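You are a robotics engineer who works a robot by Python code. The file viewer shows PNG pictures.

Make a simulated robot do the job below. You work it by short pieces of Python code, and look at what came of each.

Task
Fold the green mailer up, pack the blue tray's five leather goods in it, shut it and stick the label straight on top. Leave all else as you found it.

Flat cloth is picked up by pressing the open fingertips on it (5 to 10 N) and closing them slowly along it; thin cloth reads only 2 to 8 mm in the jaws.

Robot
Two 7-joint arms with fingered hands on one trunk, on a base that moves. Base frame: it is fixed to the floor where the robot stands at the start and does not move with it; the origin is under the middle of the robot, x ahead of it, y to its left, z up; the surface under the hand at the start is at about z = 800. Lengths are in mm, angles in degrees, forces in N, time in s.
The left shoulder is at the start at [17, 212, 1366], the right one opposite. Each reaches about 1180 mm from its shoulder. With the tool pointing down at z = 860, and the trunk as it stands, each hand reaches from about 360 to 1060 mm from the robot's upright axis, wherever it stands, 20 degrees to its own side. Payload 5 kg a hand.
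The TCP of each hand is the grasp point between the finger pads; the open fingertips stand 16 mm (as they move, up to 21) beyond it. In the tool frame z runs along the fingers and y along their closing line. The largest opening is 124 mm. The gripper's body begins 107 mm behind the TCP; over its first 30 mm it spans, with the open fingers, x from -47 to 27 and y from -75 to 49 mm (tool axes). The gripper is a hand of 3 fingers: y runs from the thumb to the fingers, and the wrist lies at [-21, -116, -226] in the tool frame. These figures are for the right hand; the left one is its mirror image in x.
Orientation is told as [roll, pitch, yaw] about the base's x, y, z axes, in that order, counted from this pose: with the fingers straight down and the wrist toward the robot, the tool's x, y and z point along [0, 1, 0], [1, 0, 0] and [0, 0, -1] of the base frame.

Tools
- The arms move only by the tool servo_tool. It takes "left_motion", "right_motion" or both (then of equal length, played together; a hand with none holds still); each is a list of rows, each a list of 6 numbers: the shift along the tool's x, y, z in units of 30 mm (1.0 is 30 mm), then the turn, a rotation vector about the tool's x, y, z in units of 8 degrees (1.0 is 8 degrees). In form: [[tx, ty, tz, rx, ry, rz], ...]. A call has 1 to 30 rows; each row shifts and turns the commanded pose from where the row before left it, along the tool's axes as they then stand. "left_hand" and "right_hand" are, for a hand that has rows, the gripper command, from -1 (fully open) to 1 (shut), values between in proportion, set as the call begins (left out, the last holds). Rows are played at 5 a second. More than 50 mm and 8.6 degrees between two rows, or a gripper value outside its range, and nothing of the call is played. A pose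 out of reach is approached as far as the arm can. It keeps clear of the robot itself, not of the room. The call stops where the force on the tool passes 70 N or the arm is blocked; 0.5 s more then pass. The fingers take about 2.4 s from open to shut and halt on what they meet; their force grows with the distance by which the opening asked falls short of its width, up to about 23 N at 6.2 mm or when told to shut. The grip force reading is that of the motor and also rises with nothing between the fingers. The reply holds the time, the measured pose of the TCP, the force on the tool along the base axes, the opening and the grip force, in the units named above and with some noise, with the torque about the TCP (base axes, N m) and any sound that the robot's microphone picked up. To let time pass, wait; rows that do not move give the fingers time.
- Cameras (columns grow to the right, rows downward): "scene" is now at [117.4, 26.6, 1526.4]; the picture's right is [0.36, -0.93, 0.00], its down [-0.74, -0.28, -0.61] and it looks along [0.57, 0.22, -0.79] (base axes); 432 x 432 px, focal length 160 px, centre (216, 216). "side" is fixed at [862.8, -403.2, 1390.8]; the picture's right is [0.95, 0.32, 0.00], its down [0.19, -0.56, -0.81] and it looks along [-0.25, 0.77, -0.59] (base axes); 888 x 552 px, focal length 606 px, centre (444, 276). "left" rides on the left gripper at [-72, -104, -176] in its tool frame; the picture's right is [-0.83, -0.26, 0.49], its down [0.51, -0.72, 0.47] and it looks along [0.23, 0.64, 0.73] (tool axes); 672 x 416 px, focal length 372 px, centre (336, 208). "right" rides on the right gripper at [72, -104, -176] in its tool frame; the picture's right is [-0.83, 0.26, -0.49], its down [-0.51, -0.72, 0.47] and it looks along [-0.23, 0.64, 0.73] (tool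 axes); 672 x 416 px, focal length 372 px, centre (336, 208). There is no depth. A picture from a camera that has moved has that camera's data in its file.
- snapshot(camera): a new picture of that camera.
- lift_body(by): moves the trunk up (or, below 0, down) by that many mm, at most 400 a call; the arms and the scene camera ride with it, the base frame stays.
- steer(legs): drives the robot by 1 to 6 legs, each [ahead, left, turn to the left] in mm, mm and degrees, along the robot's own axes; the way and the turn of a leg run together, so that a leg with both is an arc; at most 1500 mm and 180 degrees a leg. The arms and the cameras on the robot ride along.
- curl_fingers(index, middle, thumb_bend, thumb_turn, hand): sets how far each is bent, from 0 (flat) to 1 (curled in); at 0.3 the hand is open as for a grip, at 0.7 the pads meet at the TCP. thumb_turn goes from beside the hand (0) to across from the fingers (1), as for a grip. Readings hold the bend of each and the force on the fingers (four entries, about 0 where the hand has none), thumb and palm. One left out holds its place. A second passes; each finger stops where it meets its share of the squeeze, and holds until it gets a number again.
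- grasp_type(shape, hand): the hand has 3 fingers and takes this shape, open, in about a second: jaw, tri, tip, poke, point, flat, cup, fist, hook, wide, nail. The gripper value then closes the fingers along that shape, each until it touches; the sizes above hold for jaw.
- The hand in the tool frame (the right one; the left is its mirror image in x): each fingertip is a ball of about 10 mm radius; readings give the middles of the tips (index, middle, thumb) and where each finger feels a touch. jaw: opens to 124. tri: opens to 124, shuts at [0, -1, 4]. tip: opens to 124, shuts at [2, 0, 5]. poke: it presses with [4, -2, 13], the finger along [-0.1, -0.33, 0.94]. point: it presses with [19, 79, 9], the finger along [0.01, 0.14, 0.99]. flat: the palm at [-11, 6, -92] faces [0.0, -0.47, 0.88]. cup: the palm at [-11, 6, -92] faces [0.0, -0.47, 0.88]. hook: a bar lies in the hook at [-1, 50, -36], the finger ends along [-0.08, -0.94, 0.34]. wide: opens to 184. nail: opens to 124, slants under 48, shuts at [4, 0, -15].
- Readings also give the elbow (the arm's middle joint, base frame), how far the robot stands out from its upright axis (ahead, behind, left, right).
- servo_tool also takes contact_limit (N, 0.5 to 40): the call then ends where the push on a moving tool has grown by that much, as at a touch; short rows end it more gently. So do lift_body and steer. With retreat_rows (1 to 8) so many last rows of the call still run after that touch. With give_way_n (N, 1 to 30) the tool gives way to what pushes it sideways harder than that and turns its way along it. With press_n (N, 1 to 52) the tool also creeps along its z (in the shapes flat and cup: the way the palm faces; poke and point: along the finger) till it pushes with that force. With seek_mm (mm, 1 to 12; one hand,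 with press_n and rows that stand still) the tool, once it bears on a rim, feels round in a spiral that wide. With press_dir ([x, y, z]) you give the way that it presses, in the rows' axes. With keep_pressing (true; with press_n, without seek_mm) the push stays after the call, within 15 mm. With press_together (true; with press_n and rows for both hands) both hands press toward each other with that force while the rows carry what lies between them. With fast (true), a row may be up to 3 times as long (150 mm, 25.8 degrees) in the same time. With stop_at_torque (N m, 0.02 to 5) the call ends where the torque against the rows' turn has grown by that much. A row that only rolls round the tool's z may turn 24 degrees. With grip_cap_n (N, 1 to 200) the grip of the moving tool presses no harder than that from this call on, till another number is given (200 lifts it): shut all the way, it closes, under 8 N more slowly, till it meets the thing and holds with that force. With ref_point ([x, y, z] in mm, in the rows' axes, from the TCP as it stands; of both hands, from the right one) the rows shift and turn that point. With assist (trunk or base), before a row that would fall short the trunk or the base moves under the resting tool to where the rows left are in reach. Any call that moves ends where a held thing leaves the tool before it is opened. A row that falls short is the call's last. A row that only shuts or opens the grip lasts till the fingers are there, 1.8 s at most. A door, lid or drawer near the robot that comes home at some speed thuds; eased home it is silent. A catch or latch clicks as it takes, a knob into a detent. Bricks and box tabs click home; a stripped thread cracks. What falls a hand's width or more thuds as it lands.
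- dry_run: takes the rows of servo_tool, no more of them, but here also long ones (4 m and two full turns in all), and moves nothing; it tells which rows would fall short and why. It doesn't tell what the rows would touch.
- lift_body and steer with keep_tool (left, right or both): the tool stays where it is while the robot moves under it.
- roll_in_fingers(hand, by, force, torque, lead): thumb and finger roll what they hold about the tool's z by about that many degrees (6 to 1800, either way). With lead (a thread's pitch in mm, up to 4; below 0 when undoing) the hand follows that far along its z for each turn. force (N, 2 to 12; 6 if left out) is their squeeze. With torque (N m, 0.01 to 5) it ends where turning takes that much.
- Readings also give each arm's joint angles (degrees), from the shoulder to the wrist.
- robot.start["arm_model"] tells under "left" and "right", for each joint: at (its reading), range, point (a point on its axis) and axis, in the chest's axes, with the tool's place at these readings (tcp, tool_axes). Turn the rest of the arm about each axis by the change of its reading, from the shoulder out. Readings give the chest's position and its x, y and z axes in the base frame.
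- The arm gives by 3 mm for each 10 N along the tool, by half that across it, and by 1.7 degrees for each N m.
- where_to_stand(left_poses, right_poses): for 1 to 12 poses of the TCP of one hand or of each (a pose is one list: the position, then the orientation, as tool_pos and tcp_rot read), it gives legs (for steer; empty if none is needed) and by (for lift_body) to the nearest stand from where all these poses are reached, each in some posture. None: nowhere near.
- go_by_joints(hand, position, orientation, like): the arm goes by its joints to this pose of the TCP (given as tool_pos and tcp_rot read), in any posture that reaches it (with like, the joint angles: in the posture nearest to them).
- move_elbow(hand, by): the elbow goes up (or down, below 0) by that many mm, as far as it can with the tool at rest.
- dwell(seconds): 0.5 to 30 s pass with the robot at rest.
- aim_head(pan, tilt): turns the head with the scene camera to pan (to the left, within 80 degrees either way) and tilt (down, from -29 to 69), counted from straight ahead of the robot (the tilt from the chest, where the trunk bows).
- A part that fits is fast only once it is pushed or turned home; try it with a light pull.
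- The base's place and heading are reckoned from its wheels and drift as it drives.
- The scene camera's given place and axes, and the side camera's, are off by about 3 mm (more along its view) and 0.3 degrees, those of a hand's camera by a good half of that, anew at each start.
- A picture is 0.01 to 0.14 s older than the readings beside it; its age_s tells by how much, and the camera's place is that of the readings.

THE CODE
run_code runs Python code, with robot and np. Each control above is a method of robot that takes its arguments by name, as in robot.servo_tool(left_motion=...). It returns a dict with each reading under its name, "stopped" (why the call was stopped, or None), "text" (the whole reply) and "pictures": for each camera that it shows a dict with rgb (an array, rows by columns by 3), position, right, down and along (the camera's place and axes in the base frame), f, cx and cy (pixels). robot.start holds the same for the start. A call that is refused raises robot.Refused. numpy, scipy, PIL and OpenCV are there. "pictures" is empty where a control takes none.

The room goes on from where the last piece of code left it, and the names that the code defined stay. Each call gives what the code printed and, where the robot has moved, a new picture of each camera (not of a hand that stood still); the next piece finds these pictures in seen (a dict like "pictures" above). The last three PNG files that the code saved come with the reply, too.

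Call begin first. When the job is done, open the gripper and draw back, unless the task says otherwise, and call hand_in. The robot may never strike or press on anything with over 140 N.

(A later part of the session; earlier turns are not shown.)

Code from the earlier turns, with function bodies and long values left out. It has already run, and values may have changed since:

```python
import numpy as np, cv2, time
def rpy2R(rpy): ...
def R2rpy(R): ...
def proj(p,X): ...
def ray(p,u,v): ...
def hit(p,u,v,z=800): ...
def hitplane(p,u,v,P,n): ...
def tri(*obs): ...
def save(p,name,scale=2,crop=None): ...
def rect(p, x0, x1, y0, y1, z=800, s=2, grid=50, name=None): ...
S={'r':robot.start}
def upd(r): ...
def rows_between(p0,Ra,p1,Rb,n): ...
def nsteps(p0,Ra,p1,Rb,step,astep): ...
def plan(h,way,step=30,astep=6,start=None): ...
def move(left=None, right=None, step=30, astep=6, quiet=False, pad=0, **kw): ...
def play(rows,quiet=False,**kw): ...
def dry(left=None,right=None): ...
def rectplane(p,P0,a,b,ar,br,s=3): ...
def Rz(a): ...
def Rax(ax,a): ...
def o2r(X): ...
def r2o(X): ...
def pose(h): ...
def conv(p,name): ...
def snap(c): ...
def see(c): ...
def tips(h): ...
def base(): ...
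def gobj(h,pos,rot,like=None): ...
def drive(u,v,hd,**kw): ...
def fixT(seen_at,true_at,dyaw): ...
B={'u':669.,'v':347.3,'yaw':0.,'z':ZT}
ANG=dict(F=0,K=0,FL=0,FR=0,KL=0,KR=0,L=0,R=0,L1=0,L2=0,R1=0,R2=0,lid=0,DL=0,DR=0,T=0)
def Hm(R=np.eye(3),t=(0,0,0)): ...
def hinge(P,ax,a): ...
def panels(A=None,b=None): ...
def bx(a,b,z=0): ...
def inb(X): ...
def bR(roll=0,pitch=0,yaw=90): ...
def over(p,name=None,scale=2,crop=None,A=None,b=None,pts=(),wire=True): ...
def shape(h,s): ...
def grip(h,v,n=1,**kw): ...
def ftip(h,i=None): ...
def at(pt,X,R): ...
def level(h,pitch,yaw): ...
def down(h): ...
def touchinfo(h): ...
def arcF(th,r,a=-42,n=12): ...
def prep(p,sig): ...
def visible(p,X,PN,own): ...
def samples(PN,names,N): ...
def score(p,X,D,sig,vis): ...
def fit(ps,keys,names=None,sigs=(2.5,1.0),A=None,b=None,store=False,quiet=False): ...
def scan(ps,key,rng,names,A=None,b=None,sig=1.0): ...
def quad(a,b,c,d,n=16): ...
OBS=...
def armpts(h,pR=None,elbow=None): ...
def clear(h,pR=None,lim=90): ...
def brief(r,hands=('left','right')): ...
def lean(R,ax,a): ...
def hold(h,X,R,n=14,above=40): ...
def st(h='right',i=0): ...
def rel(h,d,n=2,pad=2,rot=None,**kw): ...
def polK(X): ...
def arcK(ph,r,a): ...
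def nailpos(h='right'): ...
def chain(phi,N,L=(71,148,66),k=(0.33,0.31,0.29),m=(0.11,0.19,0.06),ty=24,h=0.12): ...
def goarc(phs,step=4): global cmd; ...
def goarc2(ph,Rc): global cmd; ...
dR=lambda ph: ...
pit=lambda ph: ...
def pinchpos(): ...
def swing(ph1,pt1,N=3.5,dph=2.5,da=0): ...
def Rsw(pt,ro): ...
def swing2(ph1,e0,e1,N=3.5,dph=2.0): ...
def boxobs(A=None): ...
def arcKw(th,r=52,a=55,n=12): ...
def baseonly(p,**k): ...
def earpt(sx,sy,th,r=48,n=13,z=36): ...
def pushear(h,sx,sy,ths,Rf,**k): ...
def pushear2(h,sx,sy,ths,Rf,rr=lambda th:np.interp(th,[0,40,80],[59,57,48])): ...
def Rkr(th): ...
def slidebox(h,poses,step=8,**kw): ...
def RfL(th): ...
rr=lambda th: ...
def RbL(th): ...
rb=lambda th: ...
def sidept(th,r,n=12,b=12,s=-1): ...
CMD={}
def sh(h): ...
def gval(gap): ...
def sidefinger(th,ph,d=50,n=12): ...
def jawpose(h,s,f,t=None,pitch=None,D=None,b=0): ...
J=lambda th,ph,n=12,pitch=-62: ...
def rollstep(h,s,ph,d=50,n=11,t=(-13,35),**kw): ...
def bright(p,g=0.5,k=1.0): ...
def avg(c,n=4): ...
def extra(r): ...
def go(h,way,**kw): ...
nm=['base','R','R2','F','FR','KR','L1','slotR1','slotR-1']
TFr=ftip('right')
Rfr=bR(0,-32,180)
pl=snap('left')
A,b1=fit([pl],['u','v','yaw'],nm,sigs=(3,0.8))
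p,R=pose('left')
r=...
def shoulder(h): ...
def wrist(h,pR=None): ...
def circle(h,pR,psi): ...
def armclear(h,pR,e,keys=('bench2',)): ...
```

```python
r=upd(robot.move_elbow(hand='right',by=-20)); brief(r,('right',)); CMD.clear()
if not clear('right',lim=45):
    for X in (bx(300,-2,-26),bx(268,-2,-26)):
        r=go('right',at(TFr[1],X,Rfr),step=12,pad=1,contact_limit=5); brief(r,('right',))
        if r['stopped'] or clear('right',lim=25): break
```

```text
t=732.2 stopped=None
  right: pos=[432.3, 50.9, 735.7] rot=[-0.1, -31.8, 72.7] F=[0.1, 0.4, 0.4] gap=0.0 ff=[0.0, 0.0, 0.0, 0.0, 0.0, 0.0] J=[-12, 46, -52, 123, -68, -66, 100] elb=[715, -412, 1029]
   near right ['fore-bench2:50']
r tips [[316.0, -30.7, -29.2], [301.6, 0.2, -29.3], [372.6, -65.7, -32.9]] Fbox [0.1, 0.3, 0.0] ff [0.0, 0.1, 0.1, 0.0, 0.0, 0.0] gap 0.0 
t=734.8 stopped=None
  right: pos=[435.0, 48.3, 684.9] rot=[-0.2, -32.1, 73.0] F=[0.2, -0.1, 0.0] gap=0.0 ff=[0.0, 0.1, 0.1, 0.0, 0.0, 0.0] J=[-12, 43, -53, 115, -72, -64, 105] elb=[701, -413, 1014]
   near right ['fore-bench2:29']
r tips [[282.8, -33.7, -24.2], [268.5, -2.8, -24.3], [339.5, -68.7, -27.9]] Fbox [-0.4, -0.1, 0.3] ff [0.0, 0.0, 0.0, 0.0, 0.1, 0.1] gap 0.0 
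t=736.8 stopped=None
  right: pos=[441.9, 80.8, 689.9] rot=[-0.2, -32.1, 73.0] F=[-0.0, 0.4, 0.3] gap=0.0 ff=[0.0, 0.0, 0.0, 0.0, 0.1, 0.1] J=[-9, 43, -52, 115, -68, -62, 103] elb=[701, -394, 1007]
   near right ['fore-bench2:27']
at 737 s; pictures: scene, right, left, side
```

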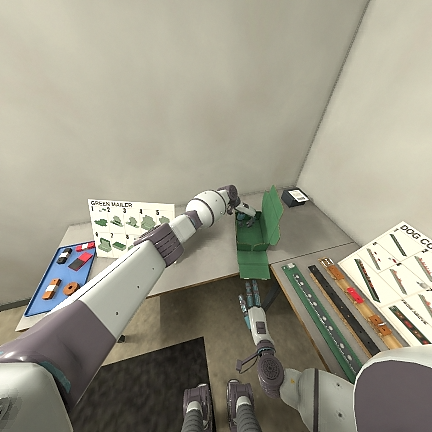

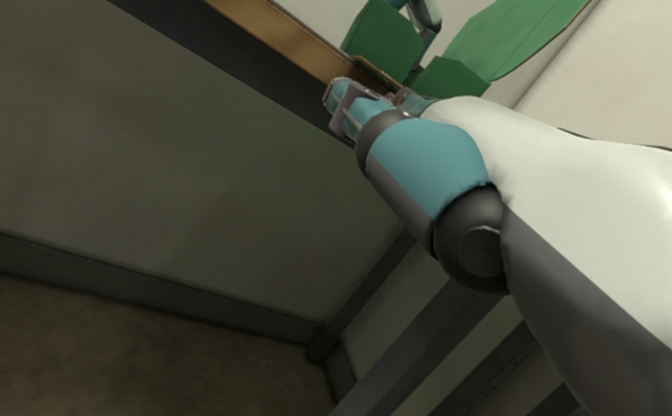

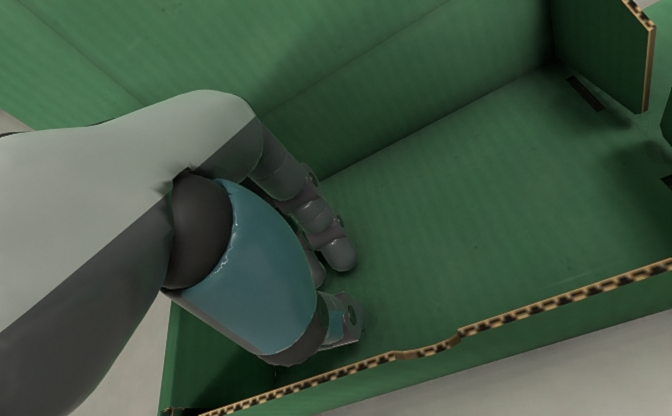

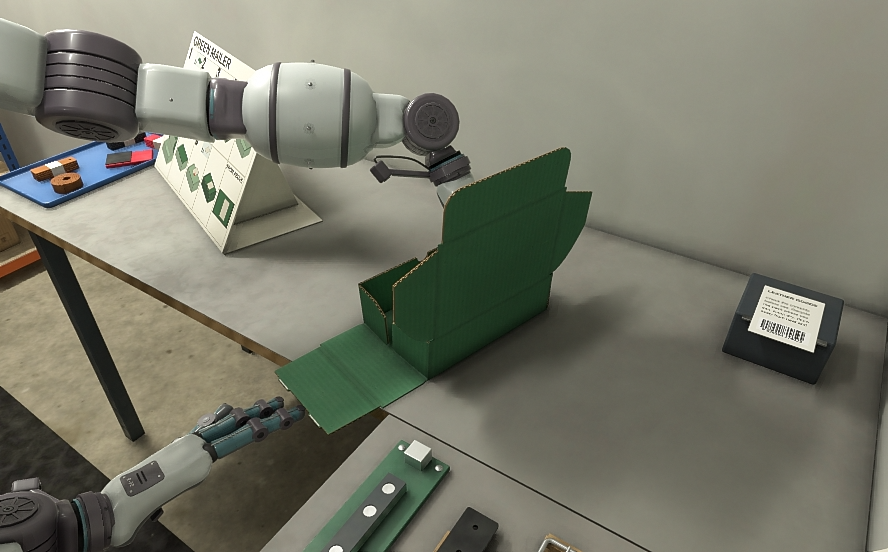

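```python
def sp(s,xz,b): return bx(s*(117.5-xz[0]),b,xz[1])
r=go('right',at(TFr[1],bx(240,-2,-22),Rfr),step=8,pad=0,contact_limit=4)
if not r['stopped']:
    r=go('right',[at(TFr[1],bx(240,0,12),Rfr)]+[at(TFr[1],sp(1,sidefinger(th,ph,d=42,n=13),6),Rfr) for th,ph in((20,12),(35,22))],step=7,contact_limit=6); brief(r,('right',))
    for th,ph in ((52,27),(70,29),(87,30)):
        if r['stopped']: break
        r=go('right',at(TFr[1],sp(1,sidefinger(th,ph,d=42,n=13),10),Rfr),step=7,contact_limit=6)
brief(r)
```

```text
r tips [[252.9, -31.7, -21.8], [238.6, -0.8, -22.3], [309.5, -66.8, -24.7]] Fbox [-0.5, 0.0, 0.0] ff [0.1, 0.0, 0.0, 0.1, 0.1, 0.0] gap 0.0 
r tips [[231.7, -27.7, 73.1], [218.6, 3.3, 77.0], [288.4, -62.6, 69.4]] Fbox [0.3, 0.1, -0.7] ff [0.0, 1.2, 0.1, 0.0, 0.0, 0.0] gap 0.0 
t=743.3 stopped=None
  right: pos=[462.7, 128.1, 787.0] rot=[-0.1, -32.2, 73.0] F=[0.0, -0.3, -0.7] gap=0.0 ff=[0.0, 1.2, 0.1, 0.0, 0.0, 0.0] J=[-6, 48, -48, 127, -56, -64, 92] elb=[738, -375, 1028]
   near right ['fore-bench2:55']
r tips [[201.4, -19.0, 101.6], [187.8, 11.8, 107.7], [258.0, -54.0, 97.7]] Fbox [0.6, 0.2, -0.7] ff [0.1, 0.9, 0.0, 0.0, 0.1, 0.0] gap 0.0 
r tips [[162.1, -22.3, 115.7], [147.9, 8.9, 117.0], [218.7, -57.4, 112.4]] Fbox [0.9, 0.1, -0.3] ff [0.0, 0.9, 0.0, 0.0, 0.0, 0.1] gap 0.0 
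r tips [[128.1, -20.6, 124.2], [114.2, 10.8, 125.6], [184.7, -55.6, 120.7]] Fbox [1.0, -0.1, 0.3] ff [0.0, 1.1, 0.0, 0.0, 0.1, 0.0] gap 0.0 
t=751.7 stopped=None
  left: pos=[564.2, 484.7, 819.3] rot=[0.2, 0.0, -10.2] F=[-0.2, -0.7, 20.1] gap=16.4 ff=[8.3, 0.0, 0.0, 0.0, 11.5, 0.0] J=[69, -4, -64, 40, 81, -61, -61] elb=[143, 228, 1130]
  right: pos=[499.5, 225.0, 838.2] rot=[0.1, -32.1, 72.8] F=[-0.4, -0.9, 0.3] gap=0.0 ff=[0.0, 1.1, 0.0, 0.0, 0.1, 0.0] J=[4, 49, -43, 128, -40, -62, 84] elb=[757, -310, 1031]
   near left ['fore-card:58', 'knuck-box:37']
   near right ['fore-bench2:72', 'knuck-box:84']
at 752 s; pictures: scene, right, side
```

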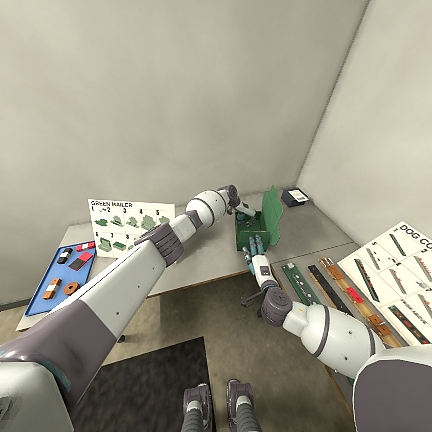

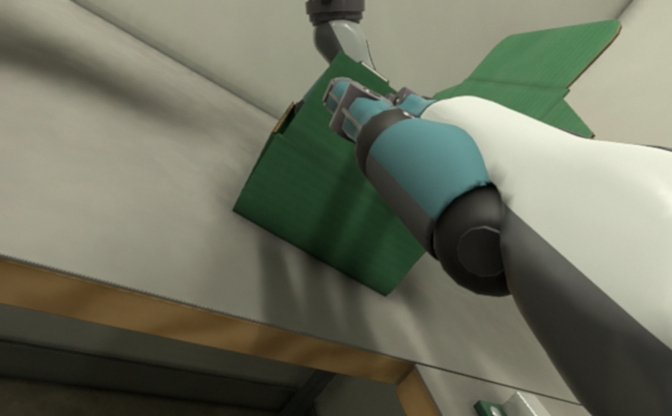

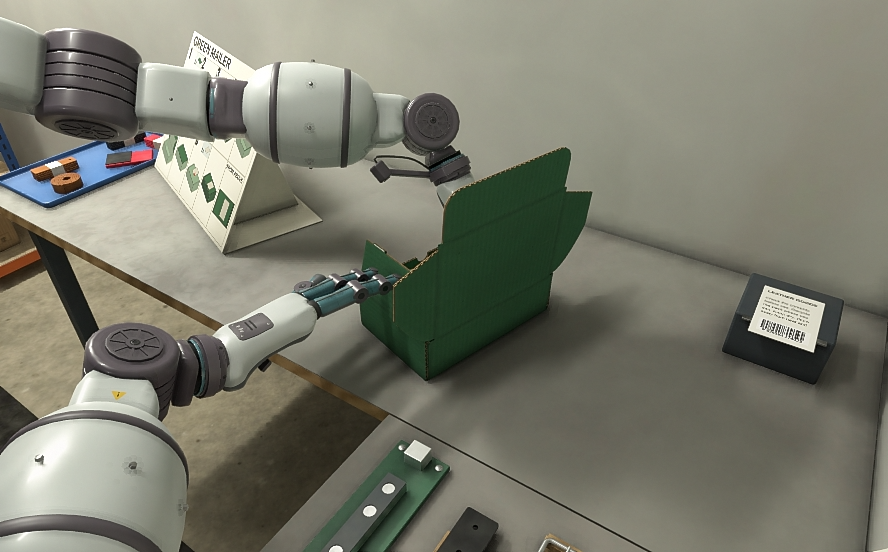

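```python
r=go('right',at(TFr[1],sp(1,sidefinger(90,42,d=42,n=13),10),Rfr),step=7,contact_limit=6)
r=go('right',[at(TFr[1],sp(1,sidefinger(th,ph,d=42,n=13),10),Rfr) for th,ph in((80,20),(62,8),(50,0))]+[at(TFr[1],bx(255,10,95),Rfr)],step=12,pad=0,show=False)
r=go('right',(bx(312,0,75),bR(0,-52,180)),step=25,astep=5,pad=0,show=False); brief(r,('right',))
shape('right','jaw'); grip('right',gval(76),6,quiet=True); print(ftip('right'))
pr=snap('right'); ps=snap('side'); pl=snap('left')
A,b1=fit([pl],['u','v','yaw'],['base','F','K','slotR1','slotR-1','FR','KR'],sigs=(1.5,0.8),A=dict(R=53))
A,b=fit([pr,ps],['R','R2'],['R','R1','R2'],sigs=(3,1),A=dict(R=53))
over(pr,'a.png',1.5,A=A); over(ps,'b.png',3,crop=(270,200,470,400),A=A)
```

```text
r tips [[113.3, -20.4, 117.4], [99.5, 10.9, 118.7], [170.3, -54.9, 113.7]] Fbox [1.6, 0.1, 1.3] ff [0.0, 1.7, 0.0, 0.0, 0.0, 0.0] gap 0.0 
t=758.7 stopped=None
  right: pos=[477.0, 128.6, 877.9] rot=[0.4, -52.0, 72.3] F=[0.2, 1.1, -0.3] gap=0.0 ff=[0.1, 0.0, 0.1, 0.0, 0.0, 0.1] J=[-10, 50, -47, 130, -80, -68, 102] elb=[747, -391, 1046]
   near right ['fore-bench2:64']
[[  8.   46.5   6. ]
 [-16.   47.8   4.8]
 [  0.2 -48.9   3.5]]
fit ['left'] {'u': 566.6, 'v': 428.4, 'yaw': -107.1} 227
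fit ['right', 'side'] {'R': 61.7, 'R2': 7.6} 313
at 762 s; pictures: scene, right, side, a.png, b.png
```

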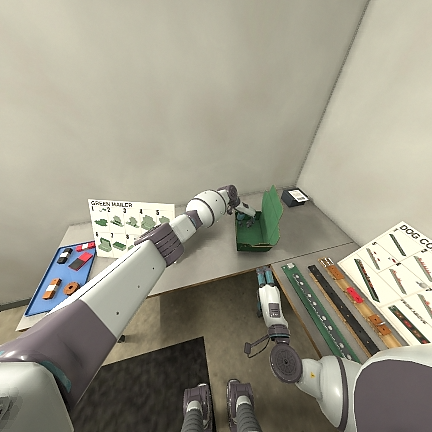

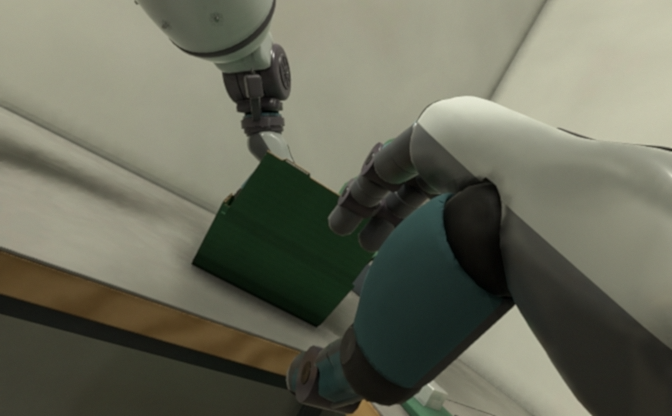

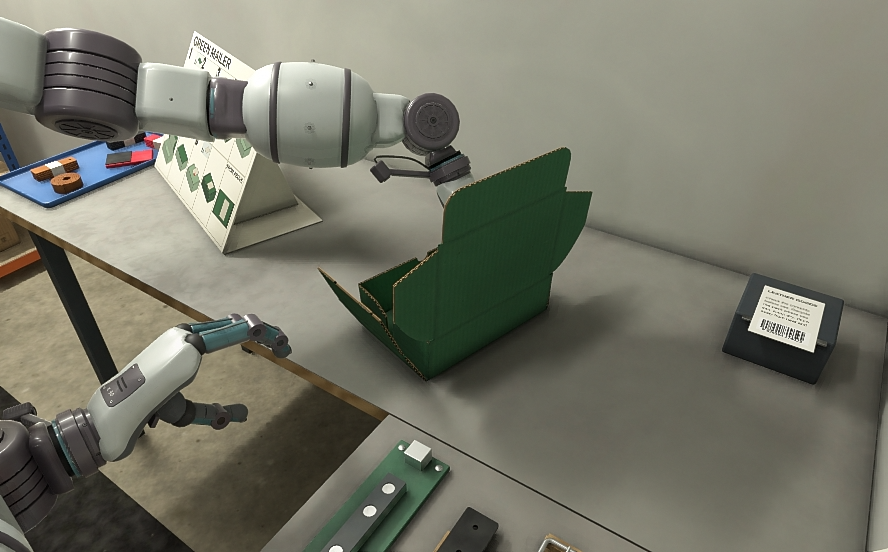

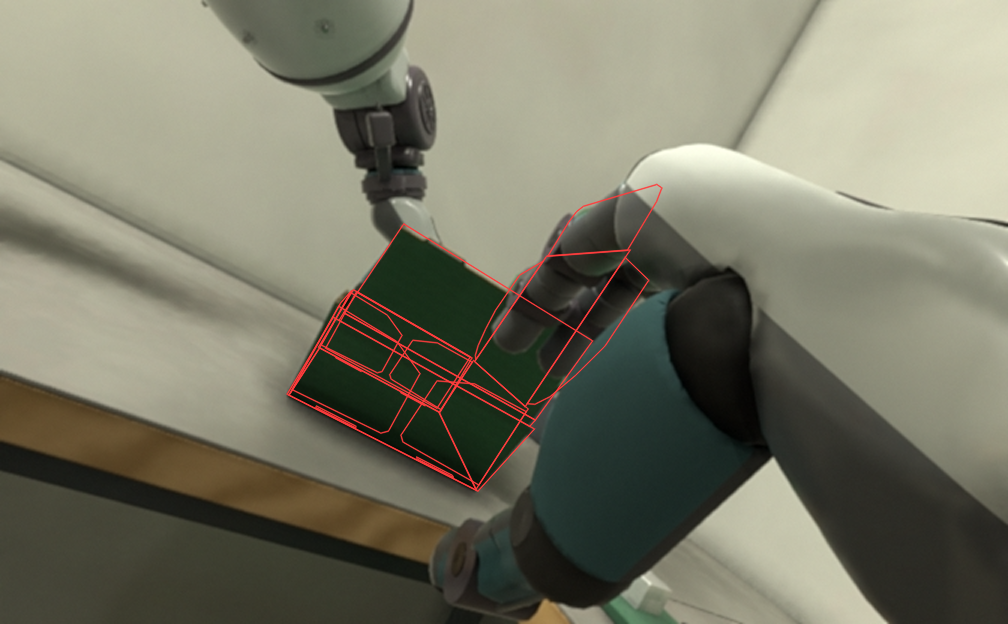

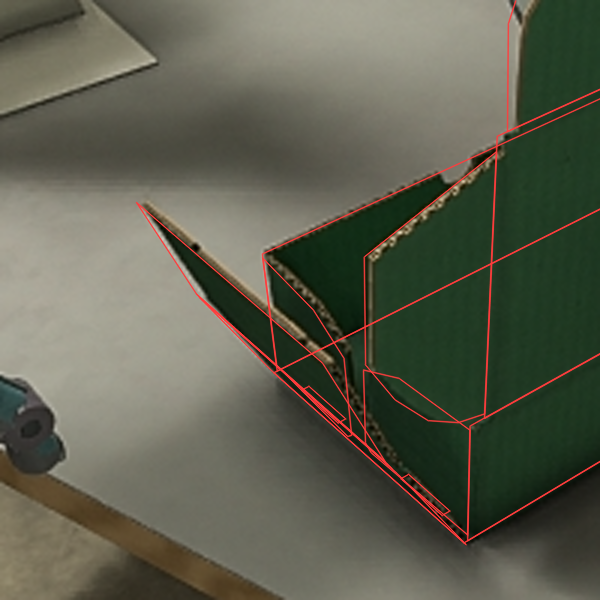

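```python
B.update(v=427.5); 
JR=lambda th,ph,n=12,pitch=-58:jawpose('right',1,sidefinger(th,ph,n=n),pitch=pitch,D=96)[0]
r=go('right',JR(62,8,25),step=15,contact_limit=4); brief(r,('right',))
for th,ph in ((68,18),(80,28),(88,34)):
    if r['stopped']: break
    r=go('right',JR(th,ph),step=7,contact_limit=8,pad=1)
for ph in (47,62,77,92):
    if r['stopped']: break
    r=rollstep('right',1,ph)
brief(r)
pl=snap('left'); pr=snap('right'); A=dict(R=89,R1=45,R2=45)
over(pl,'a.png',1.5,A=A); over(pr,'b.png',1.5,A=A)
```

```text
r tips [[199.9, -11.8, 108.0], [200.2, 12.2, 109.7], [252.9, -3.9, 28.6]] Fbox [-0.0, -0.3, 0.0] ff [0.1, 0.1, 0.1, 0.0, 0.1, 0.0] gap 76.2 
t=766.5 stopped=None
  right: pos=[495.4, 209.0, 874.8] rot=[0.1, -57.8, 73.0] F=[-0.2, 0.1, 0.0] gap=76.2 ff=[0.1, 0.1, 0.1, 0.0, 0.1, 0.0] J=[-1, 47, -46, 122, -81, -64, 106] elb=[737, -346, 1021]
   near right ['fore-bench2:38']
r tips [[163.8, -11.6, 121.3], [164.1, 12.4, 123.0], [216.5, -3.7, 41.7]] Fbox [-0.2, 0.5, -0.2] ff [0.1, 0.2, 0.0, 0.1, 0.0, 0.1] gap 76.1 
r tips [[129.2, -12.1, 128.9], [128.5, 13.0, 129.1], [180.9, -3.1, 47.8]] Fbox [1.1, -0.4, -0.6] ff [0.6, 0.0, 0.1, 0.0, 0.0, 0.1] gap 76.4 
r tips [[109.9, -13.6, 128.1], [109.1, 11.7, 127.7], [161.5, -4.6, 47.0]] Fbox [1.2, -0.3, 0.2] ff [1.3, 0.0, 0.0, 0.0, 0.0, 0.0] gap 76.4 
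r tips [[87.0, -9.4, 119.1], [87.3, 14.4, 121.6], [131.6, -1.3, 35.0]] Fbox [2.0, -0.1, 0.8] ff [0.1, 1.8, 0.1, 0.0, 0.1, 0.0] gap 76.8 
r tips [[74.6, -9.6, 112.0], [74.4, 14.0, 113.0], [130.9, -0.9, 36.1]] Fbox [1.5, -0.3, 0.6] ff [0.0, 1.7, 0.0, 0.0, 0.0, 0.0] gap 73.6 
r tips [[66.6, -13.0, 102.2], [66.9, 12.1, 102.0], [130.4, -3.1, 37.8]] Fbox [0.9, -0.2, 1.1] ff [0.0, 1.9, 0.0, 0.1, 0.0, 0.0] gap 69.4 
r tips [[62.3, -9.7, 87.6], [62.2, 13.6, 87.2], [131.3, -1.7, 38.5]] Fbox [0.5, 0.1, 1.4] ff [0.1, 1.5, 0.1, 0.0, 0.0, 0.1] gap 64.5 
t=778.5 stopped=None
  left: pos=[564.6, 484.4, 819.8] rot=[0.2, 0.1, -10.2] F=[0.1, -0.8, 20.2] gap=15.4 ff=[8.1, 0.1, 0.0, 0.0, 12.7, 0.0] J=[69, -4, -64, 40, 81, -61, -61] elb=[139, 226, 1126]
  right: pos=[536.1, 333.6, 869.4] rot=[-0.3, -36.8, 72.6] F=[-0.0, -0.5, 1.4] gap=64.5 ff=[0.1, 1.5, 0.1, 0.0, 0.0, 0.1] J=[15, 46, -42, 120, -36, -58, 81] elb=[751, -240, 1019]
   near left ['fore-card:58', 'knuck-box:37']
   near right ['fore-bench2:71', 'palm-box:57']
at 779 s; pictures: scene, right, side, a.png, b.png
```

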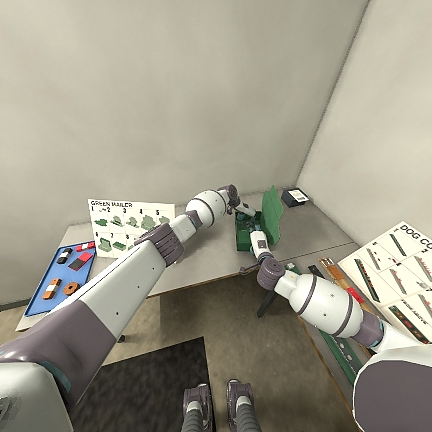

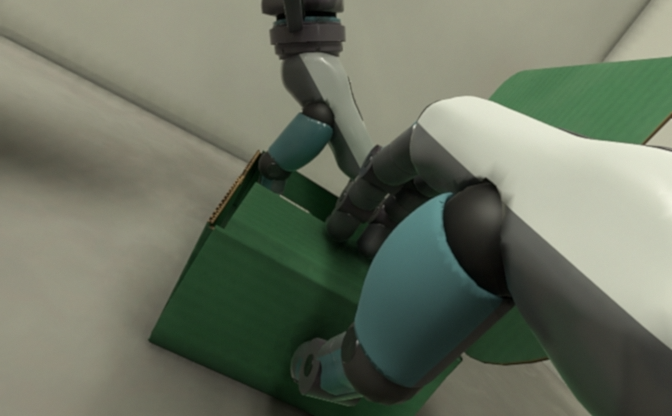

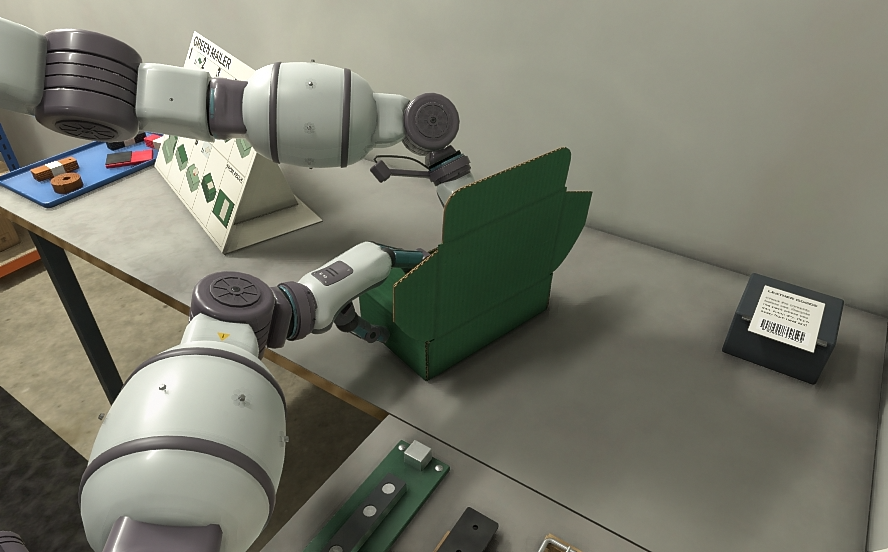

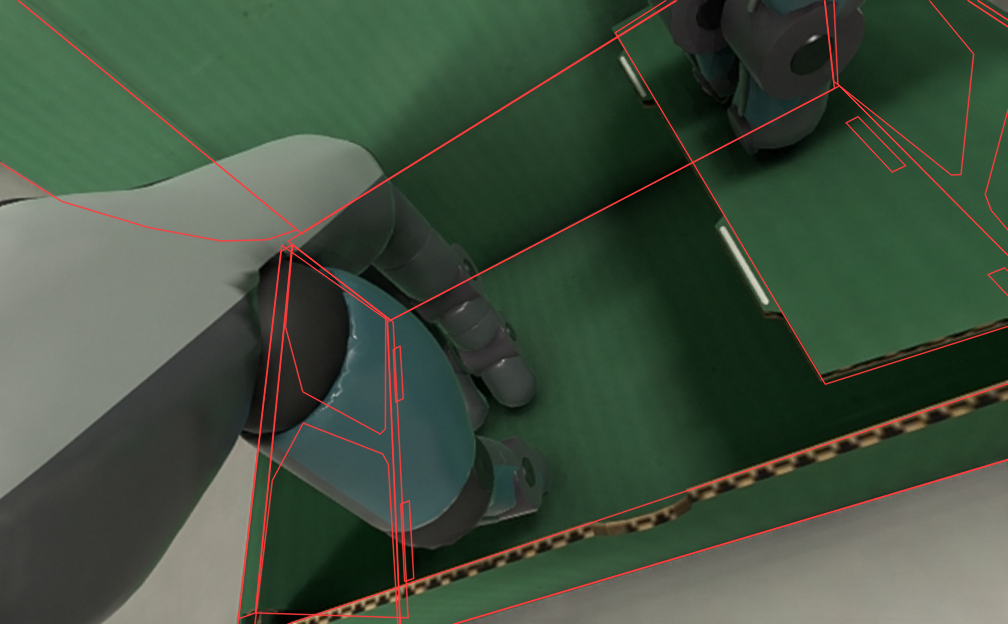

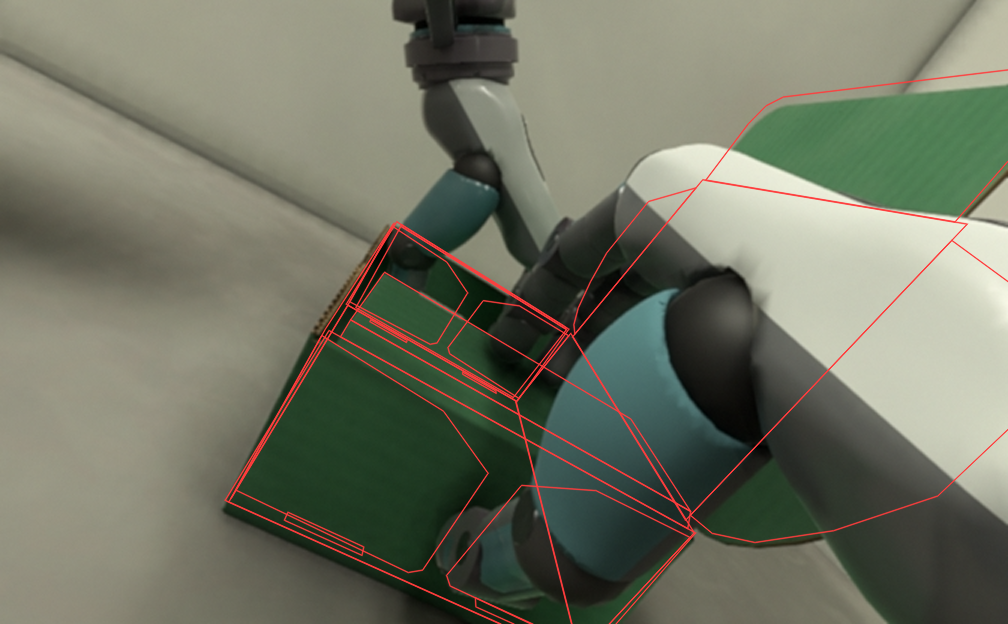

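```python
for ph,d,zt in ((107,51,34),(122,53,30),(137,56,26),(150,59,21),(157,62,17)):
    r=rollstep('right',1,ph,d=d,t=(-13,zt))
    if r['stopped']: break
brief(r,('right',))
pl=snap('left'); save(bright(pl,0.6,2),'a.png',3,crop=(400,0,672,300))
```

```text
r tips [[62.7, -10.0, 73.5], [61.6, 14.5, 73.1], [127.5, -1.1, 39.2]] Fbox [0.7, 0.8, 2.0] ff [0.0, 1.4, 0.0, 0.1, 0.9, 0.1] gap 54.6 
r tips [[60.3, -12.3, 57.0], [58.6, 13.2, 58.2], [127.0, -2.5, 33.7]] Fbox [0.7, -0.4, 1.7] ff [1.2, 0.1, 0.0, 0.1, 0.5, 0.0] gap 52.8 
r tips [[67.3, -11.1, 44.5], [64.9, 13.2, 44.7], [128.4, -3.0, 32.5]] Fbox [2.4, 0.4, 4.1] ff [1.5, 0.2, 0.0, 0.1, 1.7, 0.0] gap 43.3 
r tips [[73.9, -8.3, 31.2], [71.2, 13.8, 31.0], [126.8, -0.5, 27.0]] Fbox [4.7, -0.0, 5.4] ff [1.7, 0.1, 0.0, 0.0, 3.2, 0.1] gap 37.2 
r tips [[75.3, -10.5, 24.4], [74.2, 12.9, 25.2], [127.2, -3.1, 22.6]] Fbox [5.3, 0.2, 5.7] ff [1.5, 0.0, 0.0, 0.1, 3.1, 0.1] gap 33.8 
t=786.7 stopped=None
  right: pos=[534.4, 332.0, 830.2] rot=[-0.2, -3.3, 72.6] F=[-1.4, -5.1, 5.7] gap=33.8 ff=[1.5, 0.0, 0.0, 0.1, 3.1, 0.1] J=[30, 47, -44, 115, 12, -71, 60] elb=[772, -159, 1050]
   near right ['wrist-box:36']
at 787 s; pictures: scene, right, side, a.png
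```

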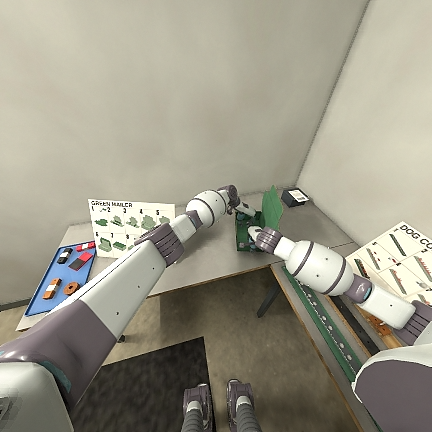

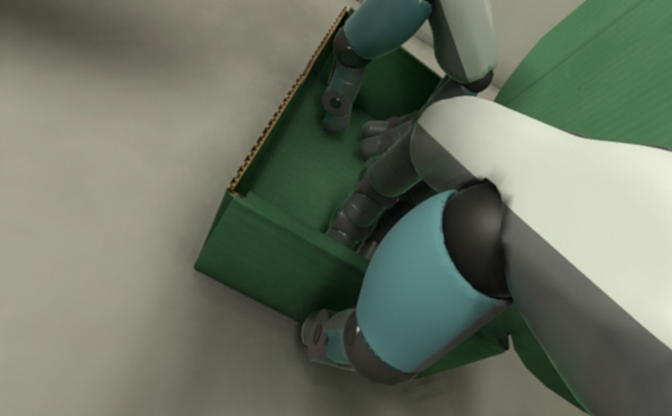

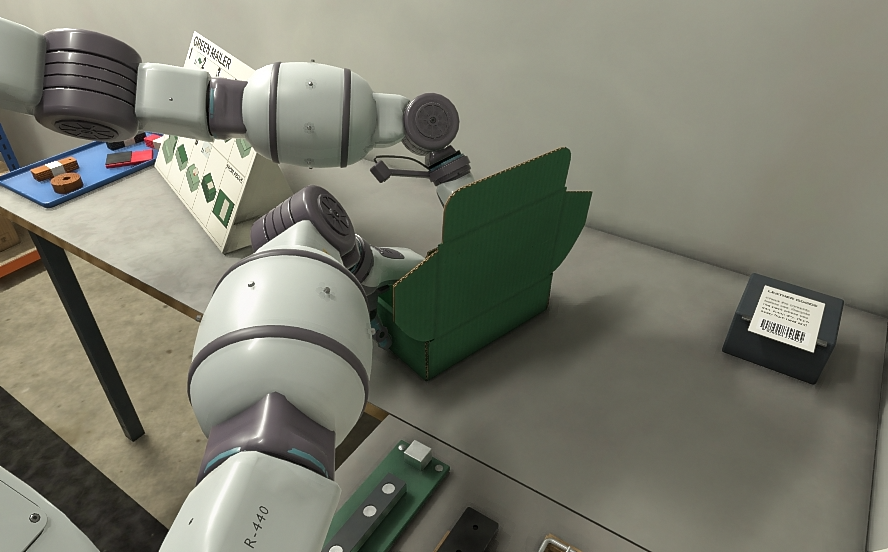

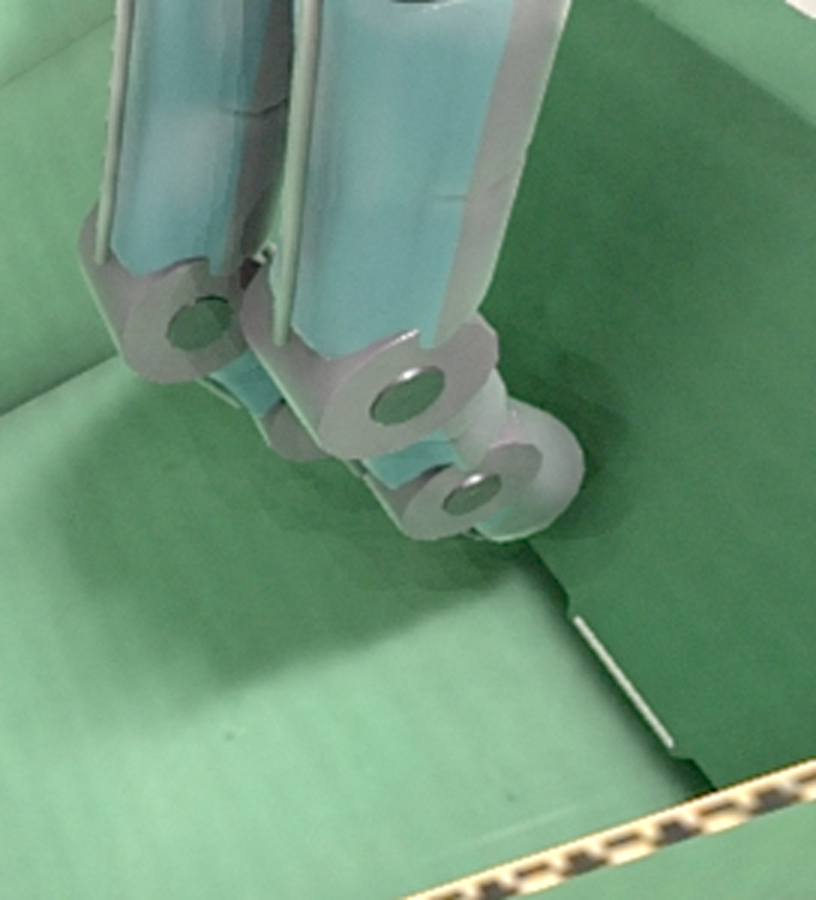

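```python
RR=bR(0,0,180)
r=go('right',at([-3,0,5],bx(104,0,16),RR),step=2,val=gval(33),pad=2)
for a in (108,110.5,113,115,117,118.5,120):
    r=go('right',at([-3,0,5],bx(a,0,15.5),RR),step=1.5,val=1,pad=3)
    F=(S['TR']@r['right_mean force'])@Rz(B['yaw'])
    if F[0]<-5 and r['right_finger_gap']<12.5: break
pl=snap('left'); save(bright(pl,0.6,2),'a.png',3,crop=(400,0,672,300)); sh('left')
```

```text
r tips [[74.2, -9.1, 16.5], [74.9, 12.2, 15.1], [127.5, -1.6, 17.5]] Fbox [1.4, -0.2, 2.9] ff [0.8, 0.4, 0.0, 0.0, 1.7, 0.1] gap 34.7 
r tips [[86.3, -10.5, 14.8], [85.5, 13.2, 15.9], [126.7, -2.7, 16.1]] Fbox [4.2, 0.2, -0.0] ff [9.9, 4.2, 0.0, 0.0, 19.3, 0.1] gap 25.4 
r tips [[89.8, -11.1, 15.3], [87.9, 11.8, 15.8], [126.5, -2.8, 16.4]] Fbox [3.1, 0.4, -0.2] ff [10.5, 4.0, 0.0, 0.1, 18.7, 0.0] gap 21.3 
r tips [[95.0, -12.3, 14.5], [94.9, 12.2, 16.6], [125.8, -3.9, 17.1]] Fbox [2.2, 1.5, -0.1] ff [9.3, 3.8, 0.0, 0.1, 17.2, 0.0] gap 16.5 
r tips [[102.5, -9.4, 17.0], [101.7, 14.5, 16.6], [126.8, -0.3, 17.1]] Fbox [5.8, 1.0, 0.0] ff [8.8, 3.4, 0.0, 0.1, 18.2, 0.1] gap 12.2 
r tips [[102.0, -9.6, 15.5], [101.3, 16.0, 16.8], [126.1, -0.8, 18.1]] Fbox [2.9, 0.4, 0.0] ff [10.4, 4.6, 0.0, 0.1, 17.5, 0.0] gap 12.0 
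r tips [[102.8, -12.7, 15.0], [102.2, 11.5, 16.0], [125.8, -4.0, 16.7]] Fbox [-0.2, 0.4, 0.0] ff [10.8, 5.9, 0.0, 0.1, 15.5, 0.0] gap 10.5 
r tips [[102.7, -10.6, 14.5], [102.2, 13.6, 16.5], [126.4, -3.2, 16.5]] Fbox [-2.8, 0.2, 0.3] ff [12.3, 6.9, 0.0, 0.0, 16.7, 0.0] gap 7.3 
l tips [[-49.1, -2.8, 11.3], [-72.4, -3.7, 11.9], [-51.2, -37.9, 14.3]] Fbox [1.9, -0.7, 21.3] ff [8.4, 0.0, 0.0, 0.0, 13.4, 0.1] gap 15.8
at 798 s; pictures: scene, right, side, a.png
```

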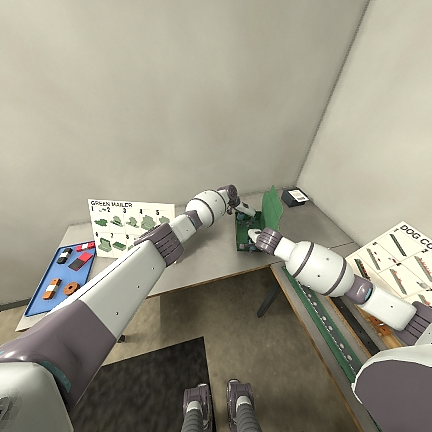

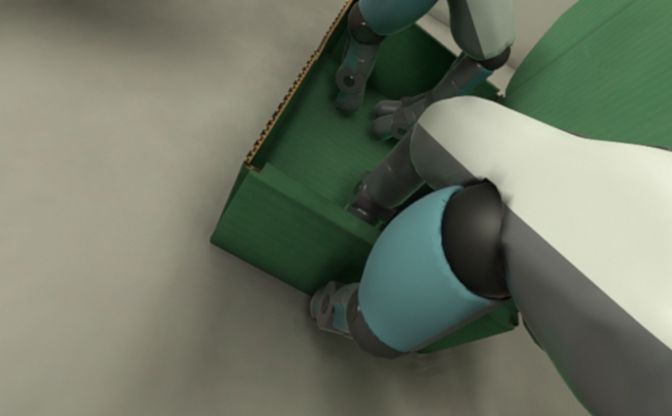

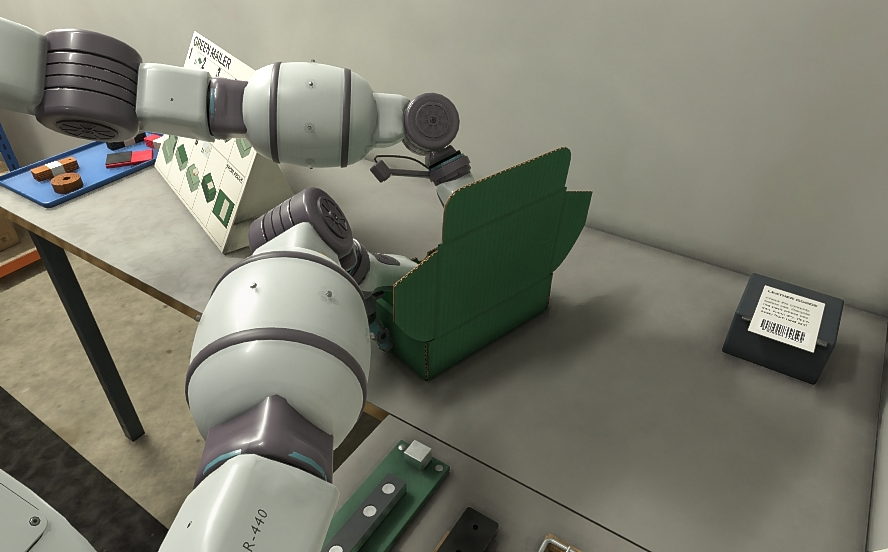

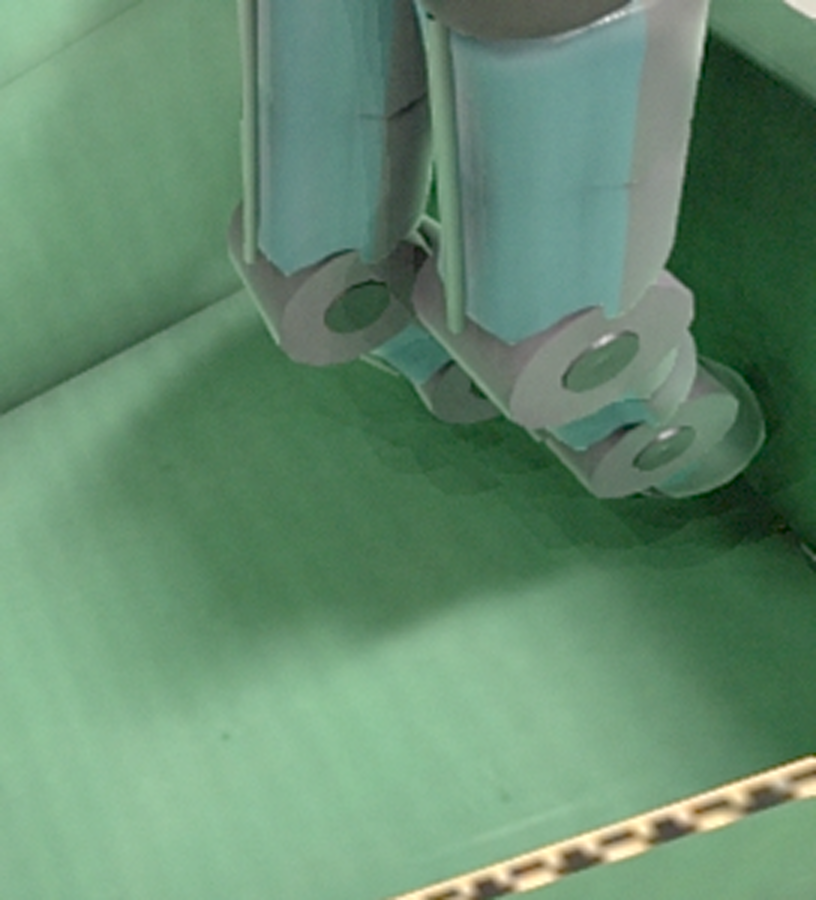

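```python
r=go('right',at([-3,0,5],bx(119.5,0,10),RR),step=1.5,val=1,pad=3); extra(r)
r=go('right',at([-3,0,5],bx(116.5,0,15),RR),step=3,pad=1); extra(r)
r=go('right',at([-3,0,5],bx(113,0,16),RR),step=1.5,val=gval(22),pad=3); extra(r)
r=go('right',at([-3,0,5],bx(113,0,18),RR),step=1.5,val=gval(45),pad=3); extra(r)
pl=avg('left',2); save(bright(pl,0.6,2),'a.png',3,crop=(400,0,672,300))
```

```text
r tips [[102.7, -11.5, 13.2], [101.5, 12.8, 15.6], [125.7, -4.3, 15.1]] Fbox [-2.8, 1.6, 7.7] ff [13.6, 8.2, 0.0, 0.0, 19.2, 0.0] gap 8.1 
r tips [[102.2, -10.8, 17.5], [102.2, 12.1, 18.1], [125.7, -2.7, 17.2]] Fbox [2.2, 1.9, -0.5] ff [10.7, 7.0, 0.1, 0.0, 20.1, 0.0] gap 7.8 
r tips [[89.3, -11.0, 15.7], [90.0, 13.5, 17.0], [132.3, -2.0, 15.7]] Fbox [0.2, 0.1, 0.0] ff [0.0, 0.0, 0.0, 0.1, 0.0, 0.1] gap 21.3 
  !! heard: click, click
  extra: ['heard: click, click']
r tips [[79.4, -11.8, 17.1], [79.7, 13.5, 17.9], [145.3, -2.7, 18.5]] Fbox [-0.1, -0.0, -0.3] ff [0.1, 0.0, 0.0, 0.1, 0.0, 0.1] gap 43.4
at 804 s; pictures: scene, right, side, a.png
```

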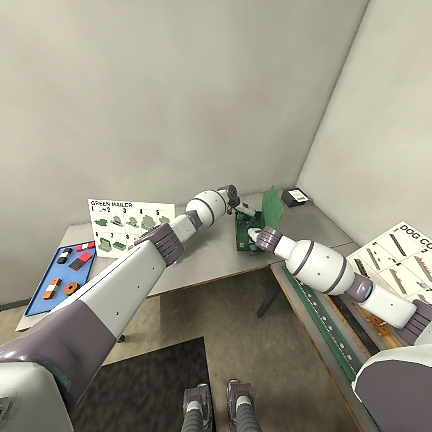

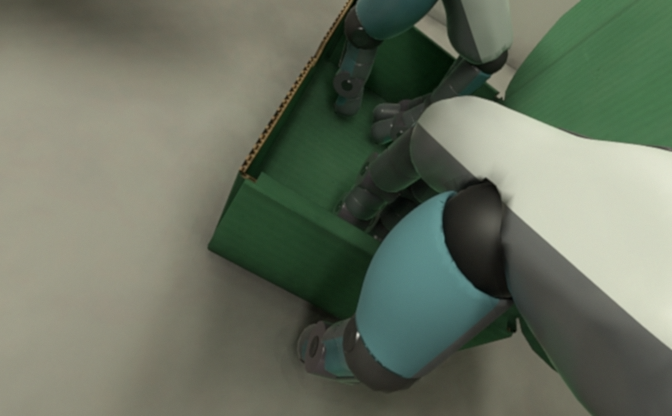

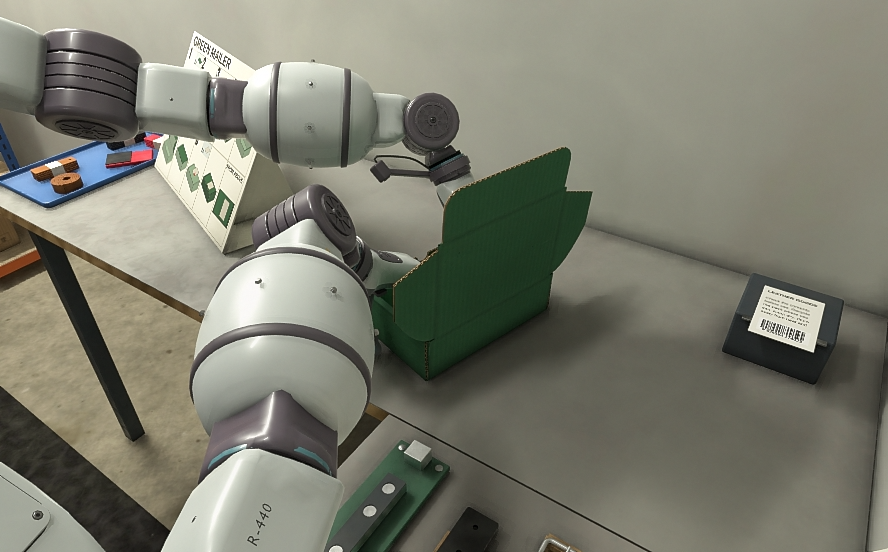

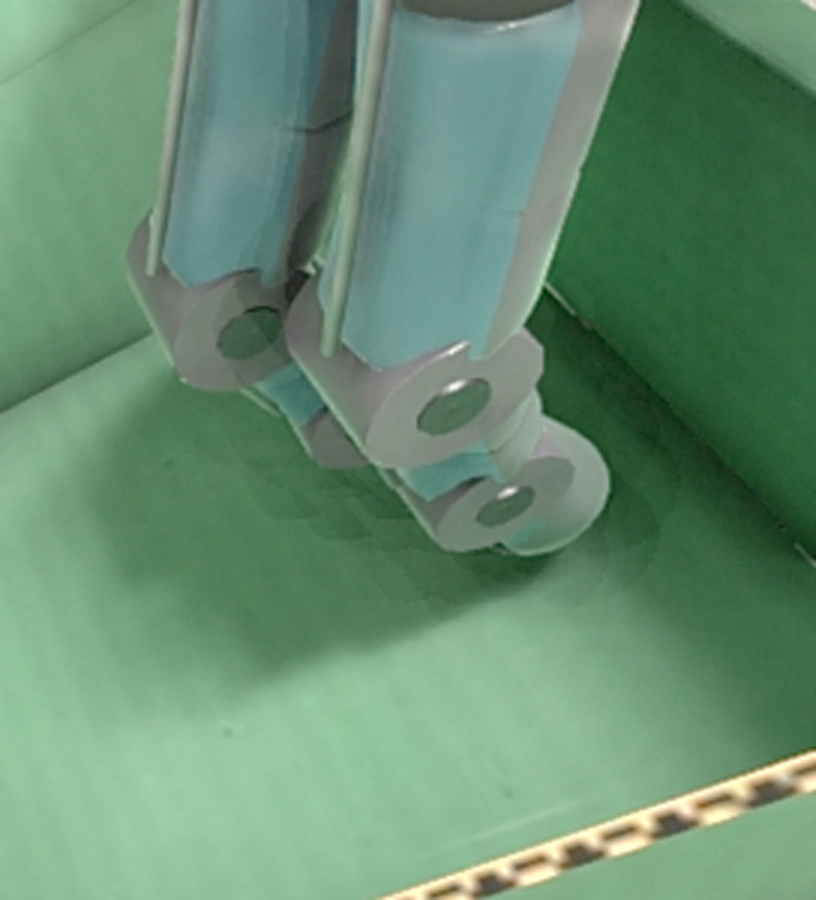

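```python
ANG.update(R=90,R1=90,R2=90,FR=90,KR=90); boxobs(); CMD['left']=None
r=play({'left':[[0,0,-0.6,0,0,0]]*2},quiet=True)
r=go('left',(bx(-45,-25,130),bR(0,0,105)),step=20,pad=0,fresh=True); brief(r,('left',))
r=go('left',((390,330,950),(0,0,45)),step=25,pad=0,show=False); brief(r,('left',))
r=go('left',((200,150,950),(0,0,65)),step=30,pad=0,show=False); brief(r,('left',))
r=go('right',at([-3,0,5],bx(114,0,40),RR),step=10,pad=1)
r=grip('right',1,7,quiet=True); sh('right')
ps=snap('side'); over(ps,'a.png',1.5)
```

```text
l tips [[-41.3, -2.8, 127.1], [-65.2, -10.2, 126.7], [-39.9, -41.4, 128.6]] Fbox [-0.7, -0.4, 0.6] ff [0.0, 0.0, 0.1, 0.0, 0.0, 0.1] gap 17.6 
t=807.7 stopped=None
  left: pos=[557.3, 477.3, 934.6] rot=[0.0, -0.1, -2.1] F=[-0.1, 0.8, 0.6] gap=17.6 ff=[0.0, 0.0, 0.1, 0.0, 0.0, 0.1] J=[76, 6, -72, 62, 82, -59, -36] elb=[68, 267, 1175]
   near left ['fore-card:62', 'knuck-box:55']
t=810.6 stopped=None
  left: pos=[387.8, 331.3, 949.4] rot=[-0.3, -0.2, 45.0] F=[-0.1, 1.0, -0.3] gap=17.6 ff=[0.0, 0.1, 0.0, 0.0, 0.0, 0.0] J=[65, 31, -74, 116, 35, -72, 45] elb=[-150, 218, 1121]
t=812.7 stopped=None
  left: pos=[231.4, 182.6, 949.6] rot=[0.6, 0.3, 61.5] F=[1.6, 0.5, 0.1] gap=17.7 ff=[0.0, 0.0, 0.0, 0.0, 0.0, 0.0] J=[53, 47, -75, 144, 19, -88, 67] elb=[-278, 127, 1110]
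  !! left hand out of reach, approached as far as the arm can: row 8 (row 8: joint 4 at its end (1 is at the shoulder); short by 16.0 mm and 1.0 degrees)
r tips [[84.1, -14.0, 39.9], [84.5, 11.3, 41.0], [150.0, -5.0, 41.5]] Fbox [-0.4, -0.1, 0.3] ff [0.0, 0.0, 0.1, 0.0, 0.0, 0.0] gap 43.4 
r tips [[107.0, -13.3, 40.3], [106.1, 11.3, 41.1], [129.9, -3.7, 42.8]] Fbox [-0.0, 0.2, 0.1] ff [15.0, 6.3, 0.1, 0.1, 21.3, 0.0] gap 4.5
at 818 s; pictures: scene, right, left, side, a.png
```

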